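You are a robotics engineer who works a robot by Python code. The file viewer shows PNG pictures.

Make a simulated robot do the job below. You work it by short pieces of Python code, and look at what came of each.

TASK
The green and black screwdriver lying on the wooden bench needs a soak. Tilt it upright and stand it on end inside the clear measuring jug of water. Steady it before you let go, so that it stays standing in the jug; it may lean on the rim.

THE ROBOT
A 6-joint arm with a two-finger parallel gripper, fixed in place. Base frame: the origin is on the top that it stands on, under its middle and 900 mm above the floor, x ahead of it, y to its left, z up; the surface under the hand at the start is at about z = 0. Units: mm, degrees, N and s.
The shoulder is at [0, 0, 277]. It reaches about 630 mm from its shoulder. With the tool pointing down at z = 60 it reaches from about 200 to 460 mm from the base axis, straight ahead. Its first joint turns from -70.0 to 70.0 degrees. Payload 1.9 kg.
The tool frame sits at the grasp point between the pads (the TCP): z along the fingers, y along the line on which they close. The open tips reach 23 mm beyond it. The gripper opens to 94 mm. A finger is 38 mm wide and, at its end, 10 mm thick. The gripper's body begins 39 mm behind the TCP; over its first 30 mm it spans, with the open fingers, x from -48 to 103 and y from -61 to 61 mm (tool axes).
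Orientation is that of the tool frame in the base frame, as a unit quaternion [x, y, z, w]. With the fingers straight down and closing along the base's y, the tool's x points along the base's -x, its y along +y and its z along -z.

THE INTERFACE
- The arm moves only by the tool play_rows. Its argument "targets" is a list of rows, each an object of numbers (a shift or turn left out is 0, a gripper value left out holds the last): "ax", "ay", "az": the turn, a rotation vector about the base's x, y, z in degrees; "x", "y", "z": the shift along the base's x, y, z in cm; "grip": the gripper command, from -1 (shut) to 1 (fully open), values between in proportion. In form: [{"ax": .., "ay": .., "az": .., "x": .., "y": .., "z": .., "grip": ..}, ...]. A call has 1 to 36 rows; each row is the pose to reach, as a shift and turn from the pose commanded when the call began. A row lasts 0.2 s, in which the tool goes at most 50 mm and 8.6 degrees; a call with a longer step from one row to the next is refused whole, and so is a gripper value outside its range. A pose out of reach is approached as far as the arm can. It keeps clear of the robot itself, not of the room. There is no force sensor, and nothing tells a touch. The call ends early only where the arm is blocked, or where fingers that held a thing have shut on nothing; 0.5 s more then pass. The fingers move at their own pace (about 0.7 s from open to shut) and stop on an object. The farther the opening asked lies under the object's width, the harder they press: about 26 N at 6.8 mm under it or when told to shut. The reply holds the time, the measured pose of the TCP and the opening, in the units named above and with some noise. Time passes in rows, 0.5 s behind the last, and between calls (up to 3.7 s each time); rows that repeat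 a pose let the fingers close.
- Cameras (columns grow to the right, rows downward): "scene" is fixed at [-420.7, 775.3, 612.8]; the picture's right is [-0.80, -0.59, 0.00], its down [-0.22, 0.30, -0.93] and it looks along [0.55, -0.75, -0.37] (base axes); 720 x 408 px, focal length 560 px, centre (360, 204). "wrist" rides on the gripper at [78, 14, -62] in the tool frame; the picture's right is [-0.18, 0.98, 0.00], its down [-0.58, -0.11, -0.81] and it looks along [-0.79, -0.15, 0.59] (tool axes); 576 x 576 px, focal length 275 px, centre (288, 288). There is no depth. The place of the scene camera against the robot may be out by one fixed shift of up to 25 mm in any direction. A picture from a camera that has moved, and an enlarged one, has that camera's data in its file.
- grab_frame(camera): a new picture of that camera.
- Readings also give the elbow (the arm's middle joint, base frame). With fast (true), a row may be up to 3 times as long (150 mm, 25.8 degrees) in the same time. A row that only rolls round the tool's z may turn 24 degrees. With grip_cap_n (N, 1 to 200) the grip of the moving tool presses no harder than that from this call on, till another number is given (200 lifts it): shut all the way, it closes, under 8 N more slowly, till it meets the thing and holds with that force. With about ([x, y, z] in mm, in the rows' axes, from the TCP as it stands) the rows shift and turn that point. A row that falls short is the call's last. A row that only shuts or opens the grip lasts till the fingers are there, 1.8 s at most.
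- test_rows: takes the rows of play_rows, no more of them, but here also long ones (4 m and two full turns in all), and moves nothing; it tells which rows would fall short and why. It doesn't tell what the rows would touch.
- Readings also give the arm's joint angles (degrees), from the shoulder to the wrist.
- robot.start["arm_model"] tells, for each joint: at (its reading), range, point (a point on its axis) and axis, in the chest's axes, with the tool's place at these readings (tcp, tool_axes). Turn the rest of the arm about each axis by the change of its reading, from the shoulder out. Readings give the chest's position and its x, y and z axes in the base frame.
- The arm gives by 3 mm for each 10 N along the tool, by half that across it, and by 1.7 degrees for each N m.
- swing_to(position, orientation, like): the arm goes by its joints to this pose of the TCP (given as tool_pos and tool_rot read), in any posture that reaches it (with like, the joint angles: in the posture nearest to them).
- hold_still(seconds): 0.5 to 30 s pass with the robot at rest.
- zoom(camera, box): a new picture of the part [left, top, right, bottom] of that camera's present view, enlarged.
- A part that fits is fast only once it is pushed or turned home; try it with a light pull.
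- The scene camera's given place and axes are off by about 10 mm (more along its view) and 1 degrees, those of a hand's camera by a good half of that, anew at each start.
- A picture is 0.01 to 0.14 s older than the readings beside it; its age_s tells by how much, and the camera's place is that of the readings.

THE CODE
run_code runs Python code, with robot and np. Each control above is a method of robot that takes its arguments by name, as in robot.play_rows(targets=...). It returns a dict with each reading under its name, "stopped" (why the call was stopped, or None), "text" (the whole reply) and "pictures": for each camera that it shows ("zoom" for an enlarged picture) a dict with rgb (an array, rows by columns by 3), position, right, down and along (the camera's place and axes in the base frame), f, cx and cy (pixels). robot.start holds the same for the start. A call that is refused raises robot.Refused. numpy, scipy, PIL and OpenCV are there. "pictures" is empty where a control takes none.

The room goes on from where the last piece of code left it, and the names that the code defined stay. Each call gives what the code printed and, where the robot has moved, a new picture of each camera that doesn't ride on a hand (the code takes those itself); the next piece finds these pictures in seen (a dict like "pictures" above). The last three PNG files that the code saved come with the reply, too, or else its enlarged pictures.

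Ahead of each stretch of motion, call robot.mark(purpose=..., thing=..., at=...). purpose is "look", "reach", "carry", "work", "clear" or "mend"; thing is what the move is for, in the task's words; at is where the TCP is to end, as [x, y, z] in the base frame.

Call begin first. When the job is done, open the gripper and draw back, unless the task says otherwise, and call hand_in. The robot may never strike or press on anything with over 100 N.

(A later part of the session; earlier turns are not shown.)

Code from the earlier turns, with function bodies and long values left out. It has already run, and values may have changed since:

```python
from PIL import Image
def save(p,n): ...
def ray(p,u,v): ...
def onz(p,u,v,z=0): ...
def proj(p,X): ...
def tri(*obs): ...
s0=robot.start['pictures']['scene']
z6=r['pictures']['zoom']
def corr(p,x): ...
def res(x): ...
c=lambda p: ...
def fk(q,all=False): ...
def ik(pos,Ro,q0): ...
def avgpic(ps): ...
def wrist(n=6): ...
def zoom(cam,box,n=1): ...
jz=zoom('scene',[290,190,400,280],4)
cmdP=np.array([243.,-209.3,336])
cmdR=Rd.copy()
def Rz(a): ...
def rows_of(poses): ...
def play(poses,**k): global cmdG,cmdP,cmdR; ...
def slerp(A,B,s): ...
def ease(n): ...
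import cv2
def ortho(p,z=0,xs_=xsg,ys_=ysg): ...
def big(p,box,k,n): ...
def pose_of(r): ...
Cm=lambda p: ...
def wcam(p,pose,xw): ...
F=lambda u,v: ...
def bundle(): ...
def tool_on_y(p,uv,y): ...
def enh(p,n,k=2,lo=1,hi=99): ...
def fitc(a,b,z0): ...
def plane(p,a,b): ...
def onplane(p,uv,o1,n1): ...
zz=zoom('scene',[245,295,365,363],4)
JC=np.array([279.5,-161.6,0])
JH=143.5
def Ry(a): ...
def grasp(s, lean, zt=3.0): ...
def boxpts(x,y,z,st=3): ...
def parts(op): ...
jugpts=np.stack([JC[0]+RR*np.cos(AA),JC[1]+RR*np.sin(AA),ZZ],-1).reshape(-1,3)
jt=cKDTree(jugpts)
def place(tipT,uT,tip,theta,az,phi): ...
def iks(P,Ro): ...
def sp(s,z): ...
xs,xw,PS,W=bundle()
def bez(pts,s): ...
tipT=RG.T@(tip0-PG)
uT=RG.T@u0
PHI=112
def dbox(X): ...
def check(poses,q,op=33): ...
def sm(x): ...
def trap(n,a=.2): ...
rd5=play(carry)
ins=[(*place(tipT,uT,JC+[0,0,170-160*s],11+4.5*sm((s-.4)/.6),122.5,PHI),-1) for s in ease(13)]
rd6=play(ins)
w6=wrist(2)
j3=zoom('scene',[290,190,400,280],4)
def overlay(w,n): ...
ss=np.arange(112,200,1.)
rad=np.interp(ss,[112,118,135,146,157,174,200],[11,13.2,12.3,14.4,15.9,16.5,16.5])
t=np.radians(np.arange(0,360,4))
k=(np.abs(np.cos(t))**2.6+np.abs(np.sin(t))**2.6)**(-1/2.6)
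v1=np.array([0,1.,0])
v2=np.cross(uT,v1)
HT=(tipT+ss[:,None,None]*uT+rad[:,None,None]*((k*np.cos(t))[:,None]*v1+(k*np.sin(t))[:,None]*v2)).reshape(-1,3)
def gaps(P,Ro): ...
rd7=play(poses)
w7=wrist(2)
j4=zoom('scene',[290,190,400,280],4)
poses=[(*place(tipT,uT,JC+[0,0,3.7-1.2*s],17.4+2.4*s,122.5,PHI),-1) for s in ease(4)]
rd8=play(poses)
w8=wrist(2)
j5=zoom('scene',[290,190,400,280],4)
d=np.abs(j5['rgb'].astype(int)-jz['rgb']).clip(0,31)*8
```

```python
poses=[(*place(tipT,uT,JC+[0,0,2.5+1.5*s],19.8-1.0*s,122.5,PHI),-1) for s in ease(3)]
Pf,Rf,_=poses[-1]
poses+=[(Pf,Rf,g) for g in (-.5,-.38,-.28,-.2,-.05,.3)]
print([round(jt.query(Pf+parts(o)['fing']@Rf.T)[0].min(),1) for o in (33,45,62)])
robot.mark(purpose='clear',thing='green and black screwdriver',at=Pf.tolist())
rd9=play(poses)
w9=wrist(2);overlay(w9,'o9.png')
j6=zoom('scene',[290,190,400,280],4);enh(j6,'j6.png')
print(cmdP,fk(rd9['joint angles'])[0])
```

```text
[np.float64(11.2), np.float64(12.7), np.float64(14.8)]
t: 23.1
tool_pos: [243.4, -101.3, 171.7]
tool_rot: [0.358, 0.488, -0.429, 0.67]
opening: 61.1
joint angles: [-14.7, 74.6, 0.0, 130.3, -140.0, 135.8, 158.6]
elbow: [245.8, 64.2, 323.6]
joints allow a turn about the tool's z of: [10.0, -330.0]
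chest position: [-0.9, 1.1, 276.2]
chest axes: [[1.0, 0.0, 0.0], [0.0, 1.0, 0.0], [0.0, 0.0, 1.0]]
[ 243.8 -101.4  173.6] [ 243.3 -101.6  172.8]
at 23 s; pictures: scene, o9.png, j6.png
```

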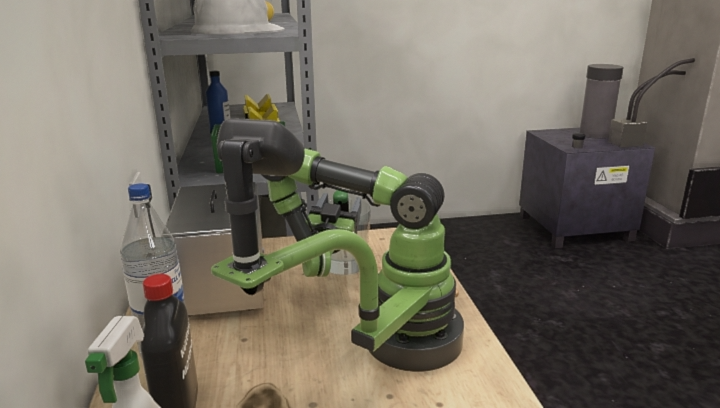

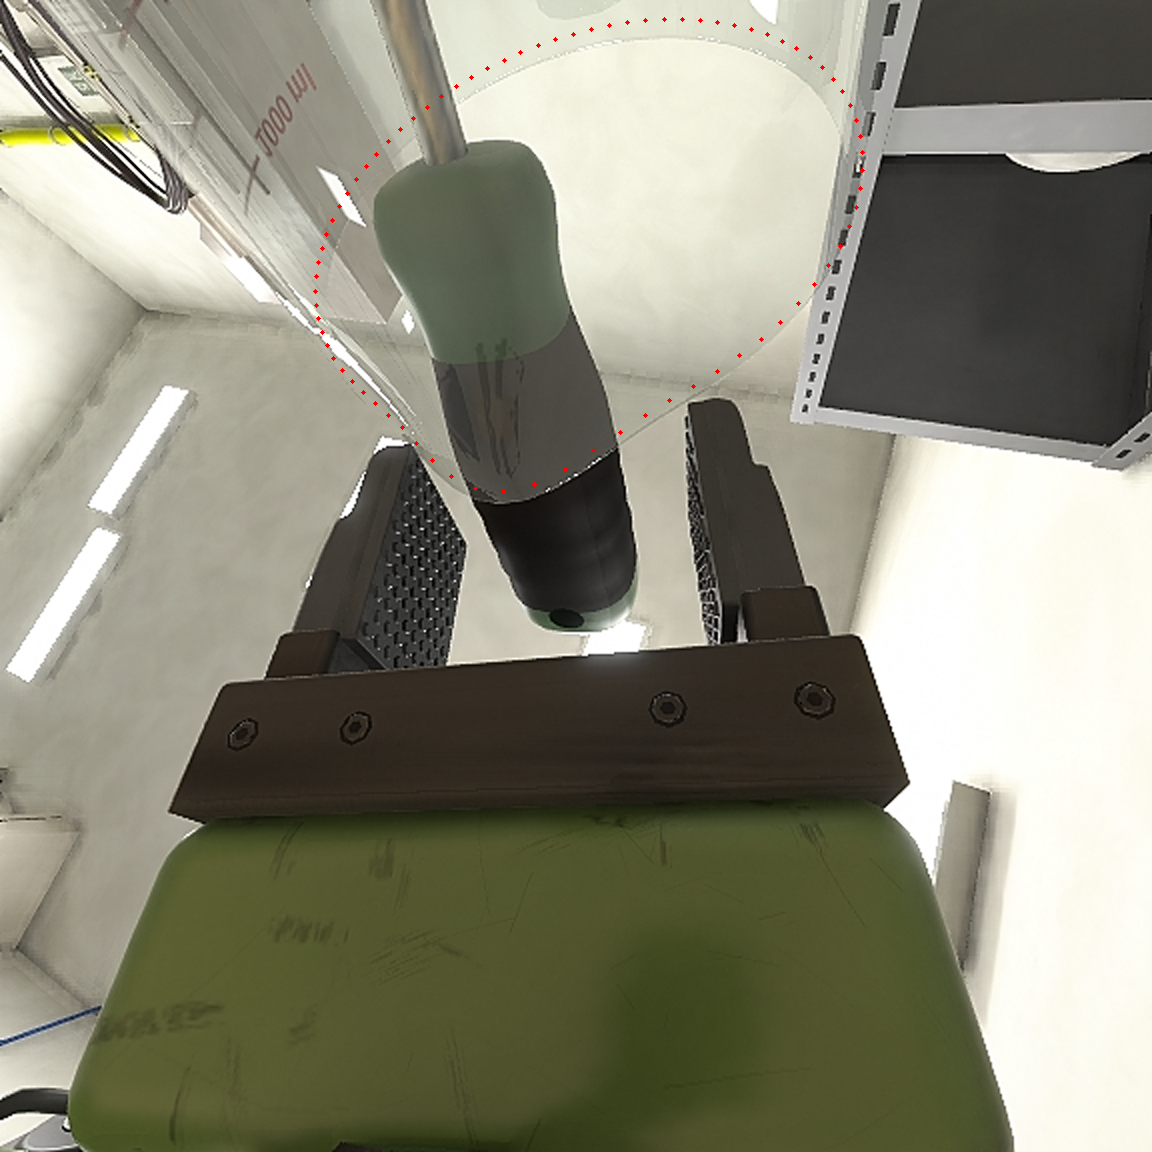

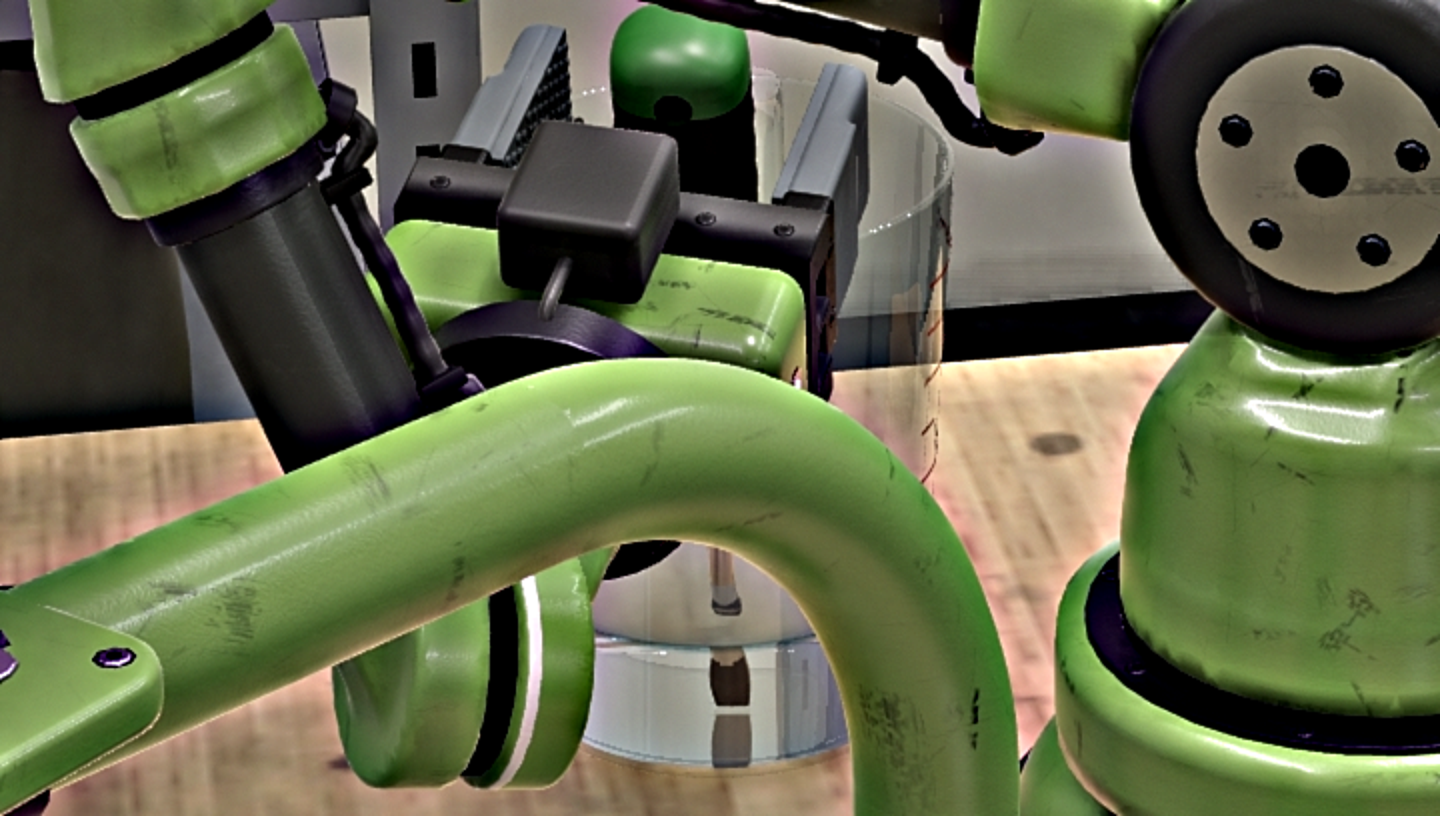

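```python
b=np.array([np.cos(np.radians(PHI)),np.sin(np.radians(PHI)),0])
PE=Pf+90*b+[15,0,160];RE=place(tipT,uT,JC,8,122.5,PHI)[1]
out=[(bez([Pf,Pf+50*b+[0,0,10],Pf+75*b+[5,0,50],PE],s),slerp(Rf,RE,s),min(1,.3+2*s)) for s in ease(11)]
check(out,rd9['joint angles'],94)
tt=robot.test_rows(targets=rows_of(out))['text'];print(tt)
if tt.startswith('every row'):
    robot.mark(purpose='clear',thing='green and black screwdriver',at=PE.tolist())
    rd10=play(out)
    j7=zoom('scene',[280,170,410,285],3);Image.fromarray(j7['rgb']).resize((1440,816),Image.BICUBIC).save('j7.png')
    j8=zoom('scene',[290,190,400,280],4);enh(j8,'j8.png')
    s3=robot.grab_frame(camera='scene')['pictures']['scene']
    d=np.abs(s3['rgb'].astype(int)-s0['rgb']).clip(0,85)*3
    Image.fromarray(d.astype(np.uint8)).resize((1440,816)).save('d.png')
```

```text
[243. -98. 174.] tip [ 278. -158.    4.] q [ -16.   74.  131. -138.  134.  159.] e0.0 box 74 166 48 jug 20 16 base 158 261 step 4 0.3
[239. -90. 177.] tip [ 273. -148.    6.] q [ -19.   73.  132. -134.  131.  161.] e0.0 box 70 163 50 jug 25 7 base 153 255 step 9 0.7
[235. -78. 182.] tip [ 268. -133.   10.] q [ -23.   71.  133. -128.  127.  163.] e0.0 box 65 158 55 jug 34 1 base 147 247 step 13 1.0
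[231. -65. 192.] tip [ 261. -117.   19.] q [ -27.   68.  135. -123.  123.  163.] e0.0 box 60 153 65 jug 48 1 base 143 240 step 16 1.3
[227. -53. 207.] tip [ 255. -102.   32.] q [ -31.   63.  137. -118.  120.  162.] e0.0 box 54 147 70 jug 64 14 base 140 234 step 20 1.4
[225. -42. 227.] tip [251. -87.  51.] q [ -34.   56.  139. -115.  118.  157.] e0.0 box 49 142 70 jug 84 28 base 139 230 step 23 1.5
[224. -33. 252.] tip [247. -74.  75.] q [ -37.   47.  141. -114.  118.  150.] e0.0 box 51 138 77 jug 108 38 base 140 228 step 27 1.4
[224. -27. 280.] tip [245. -64. 102.] q [ -38.   39.  141. -114.  119.  141.] e0.0 box 57 134 92 jug 131 42 base 142 227 step 29 1.3
[224. -22. 306.] tip [244. -57. 127.] q [ -39.   31.  140. -116.  122.  131.] e0.0 box 53 130 110 jug 145 46 base 144 227 step 27 1.0
[225. -19. 326.] tip [243. -52. 146.] q [ -40.   25.  139. -117.  124.  123.] e0.0 box 53 128 125 jug 158 49 base 145 228 step 20 0.7
[225. -18. 334.] tip [243. -50. 154.] q [ -40.   23.  138. -118.  125.  120.] e0.0 box 54 127 131 jug 163 51 base 146 228 step 8 0.3
every row is in reach
t: 25.8
tool_pos: [223.8, -19.4, 333.1]
tool_rot: [0.385, 0.557, -0.405, 0.614]
opening: 93.8
joint angles: [-40.0, 23.5, 0.0, 138.3, -117.7, 124.6, 120.0]
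elbow: [98.1, 79.7, 502.9]
joints allow a turn about the tool's z of: [50.0, -290.0]
chest position: [-0.9, 1.1, 276.2]
chest axes: [[1.0, 0.0, 0.0], [0.0, 1.0, 0.0], [0.0, 0.0, 1.0]]
at 26 s; pictures: scene, j7.png, j8.png, d.png
```

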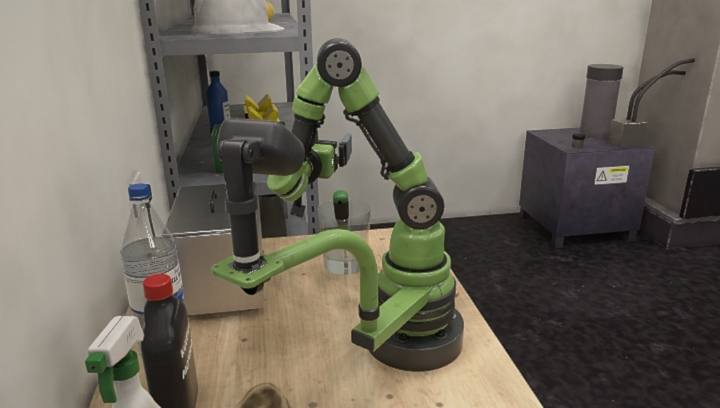

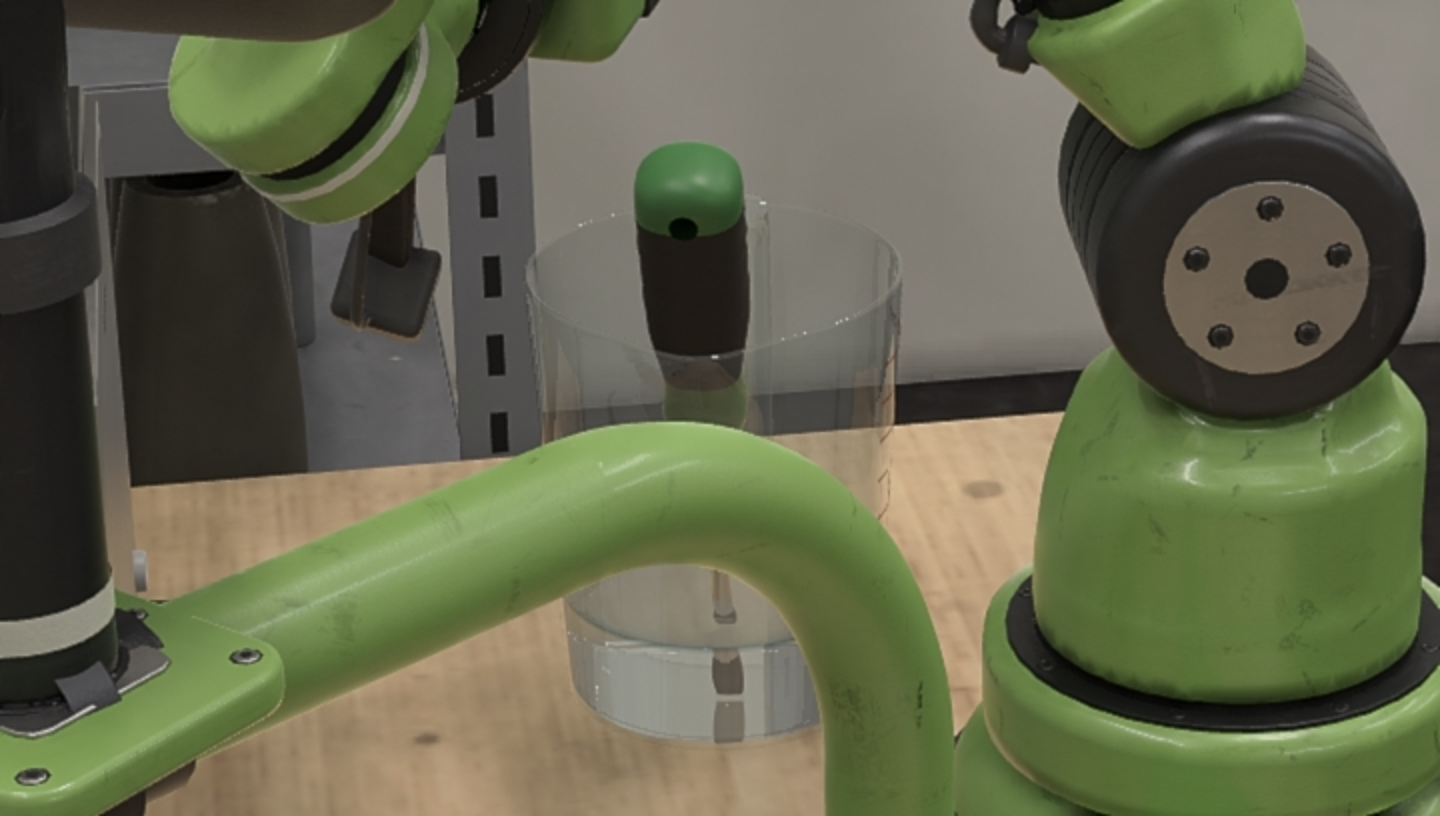

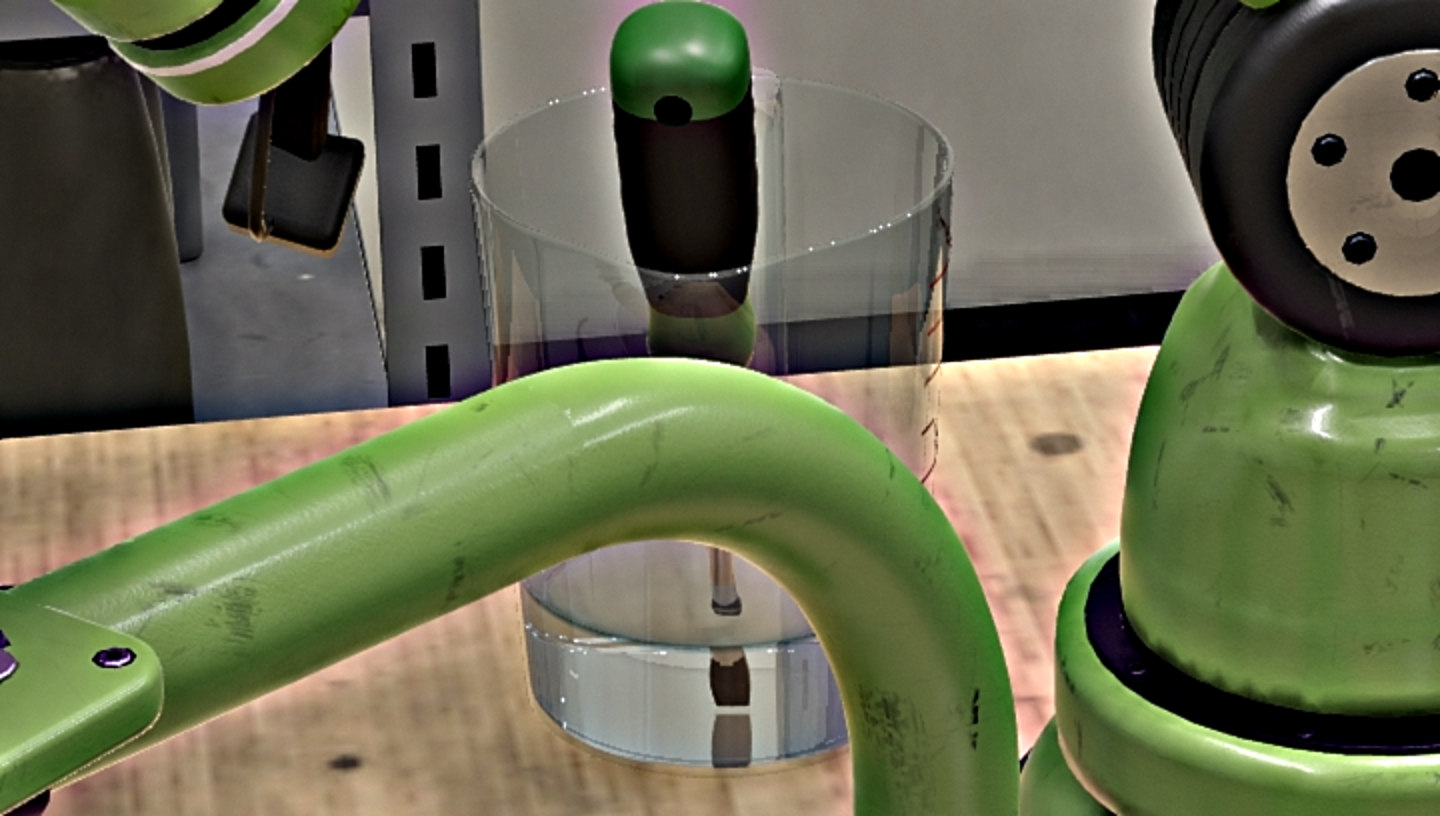

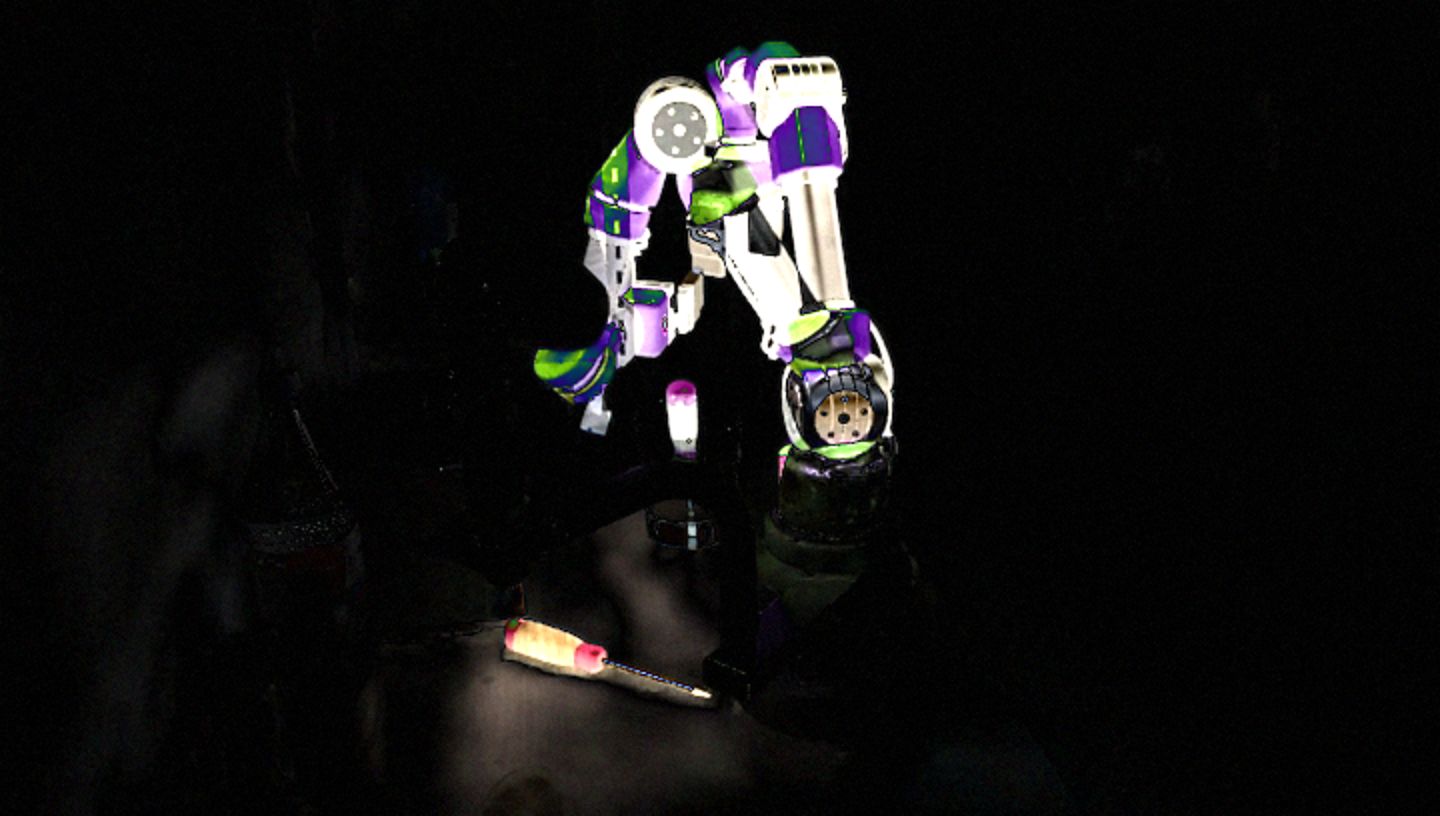

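```python
z15=zoom('scene',[150,170,330,330],3)
Image.fromarray(np.vstack([z6['rgb'],z15['rgb'],(np.abs(z15['rgb'].astype(int)-z6['rgb']).clip(0,63)*4).astype(np.uint8)])).save('b.png')
z16=zoom('scene',[245,295,365,363],3)
Image.fromarray(np.vstack([zz['rgb'][:130,:240],z16['rgb'][:130,:240]])).resize((960,1040),Image.BICUBIC).save('b2.png')
```

```text
at 26 s; pictures: b.png, b2.png
```

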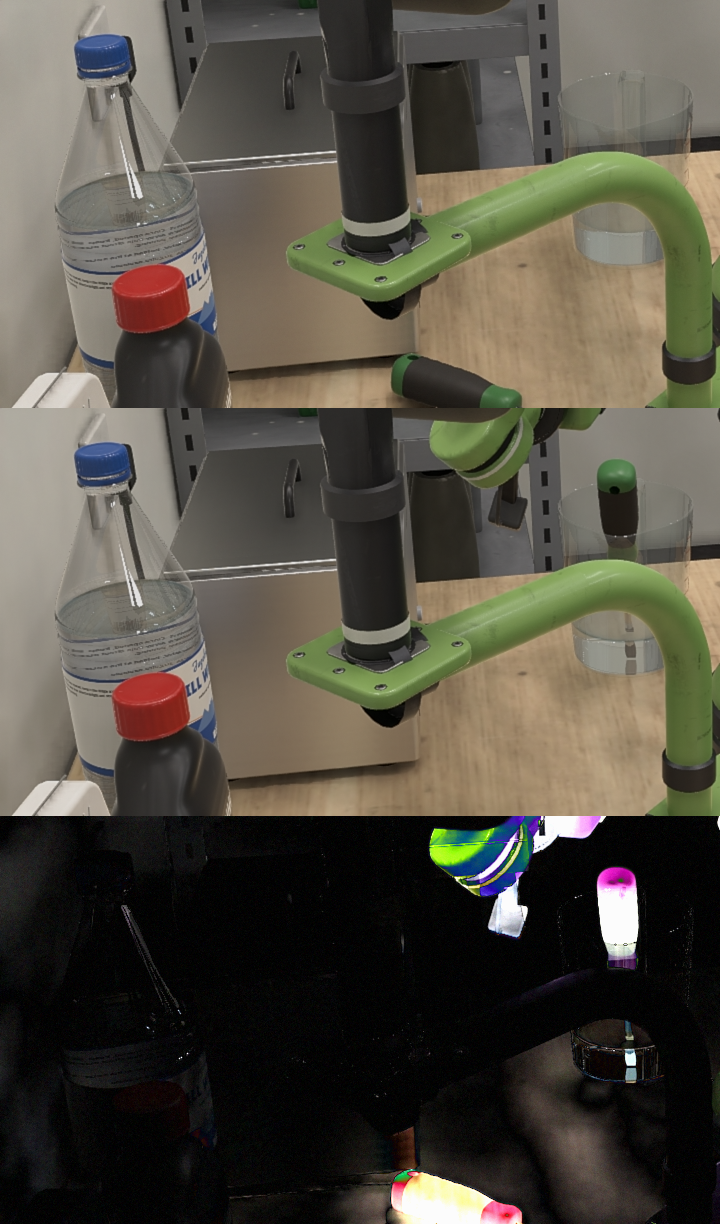

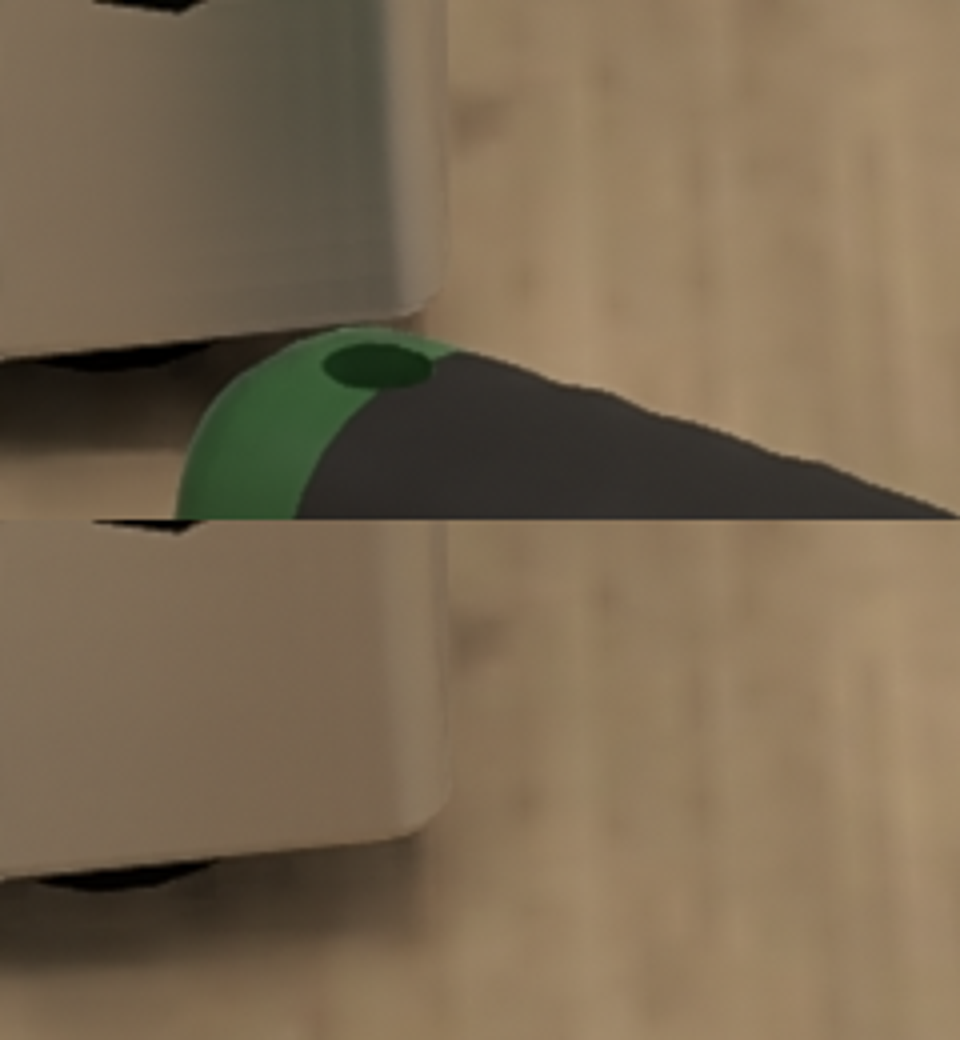

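Request:
hand_in()

```text
Handed in.
```

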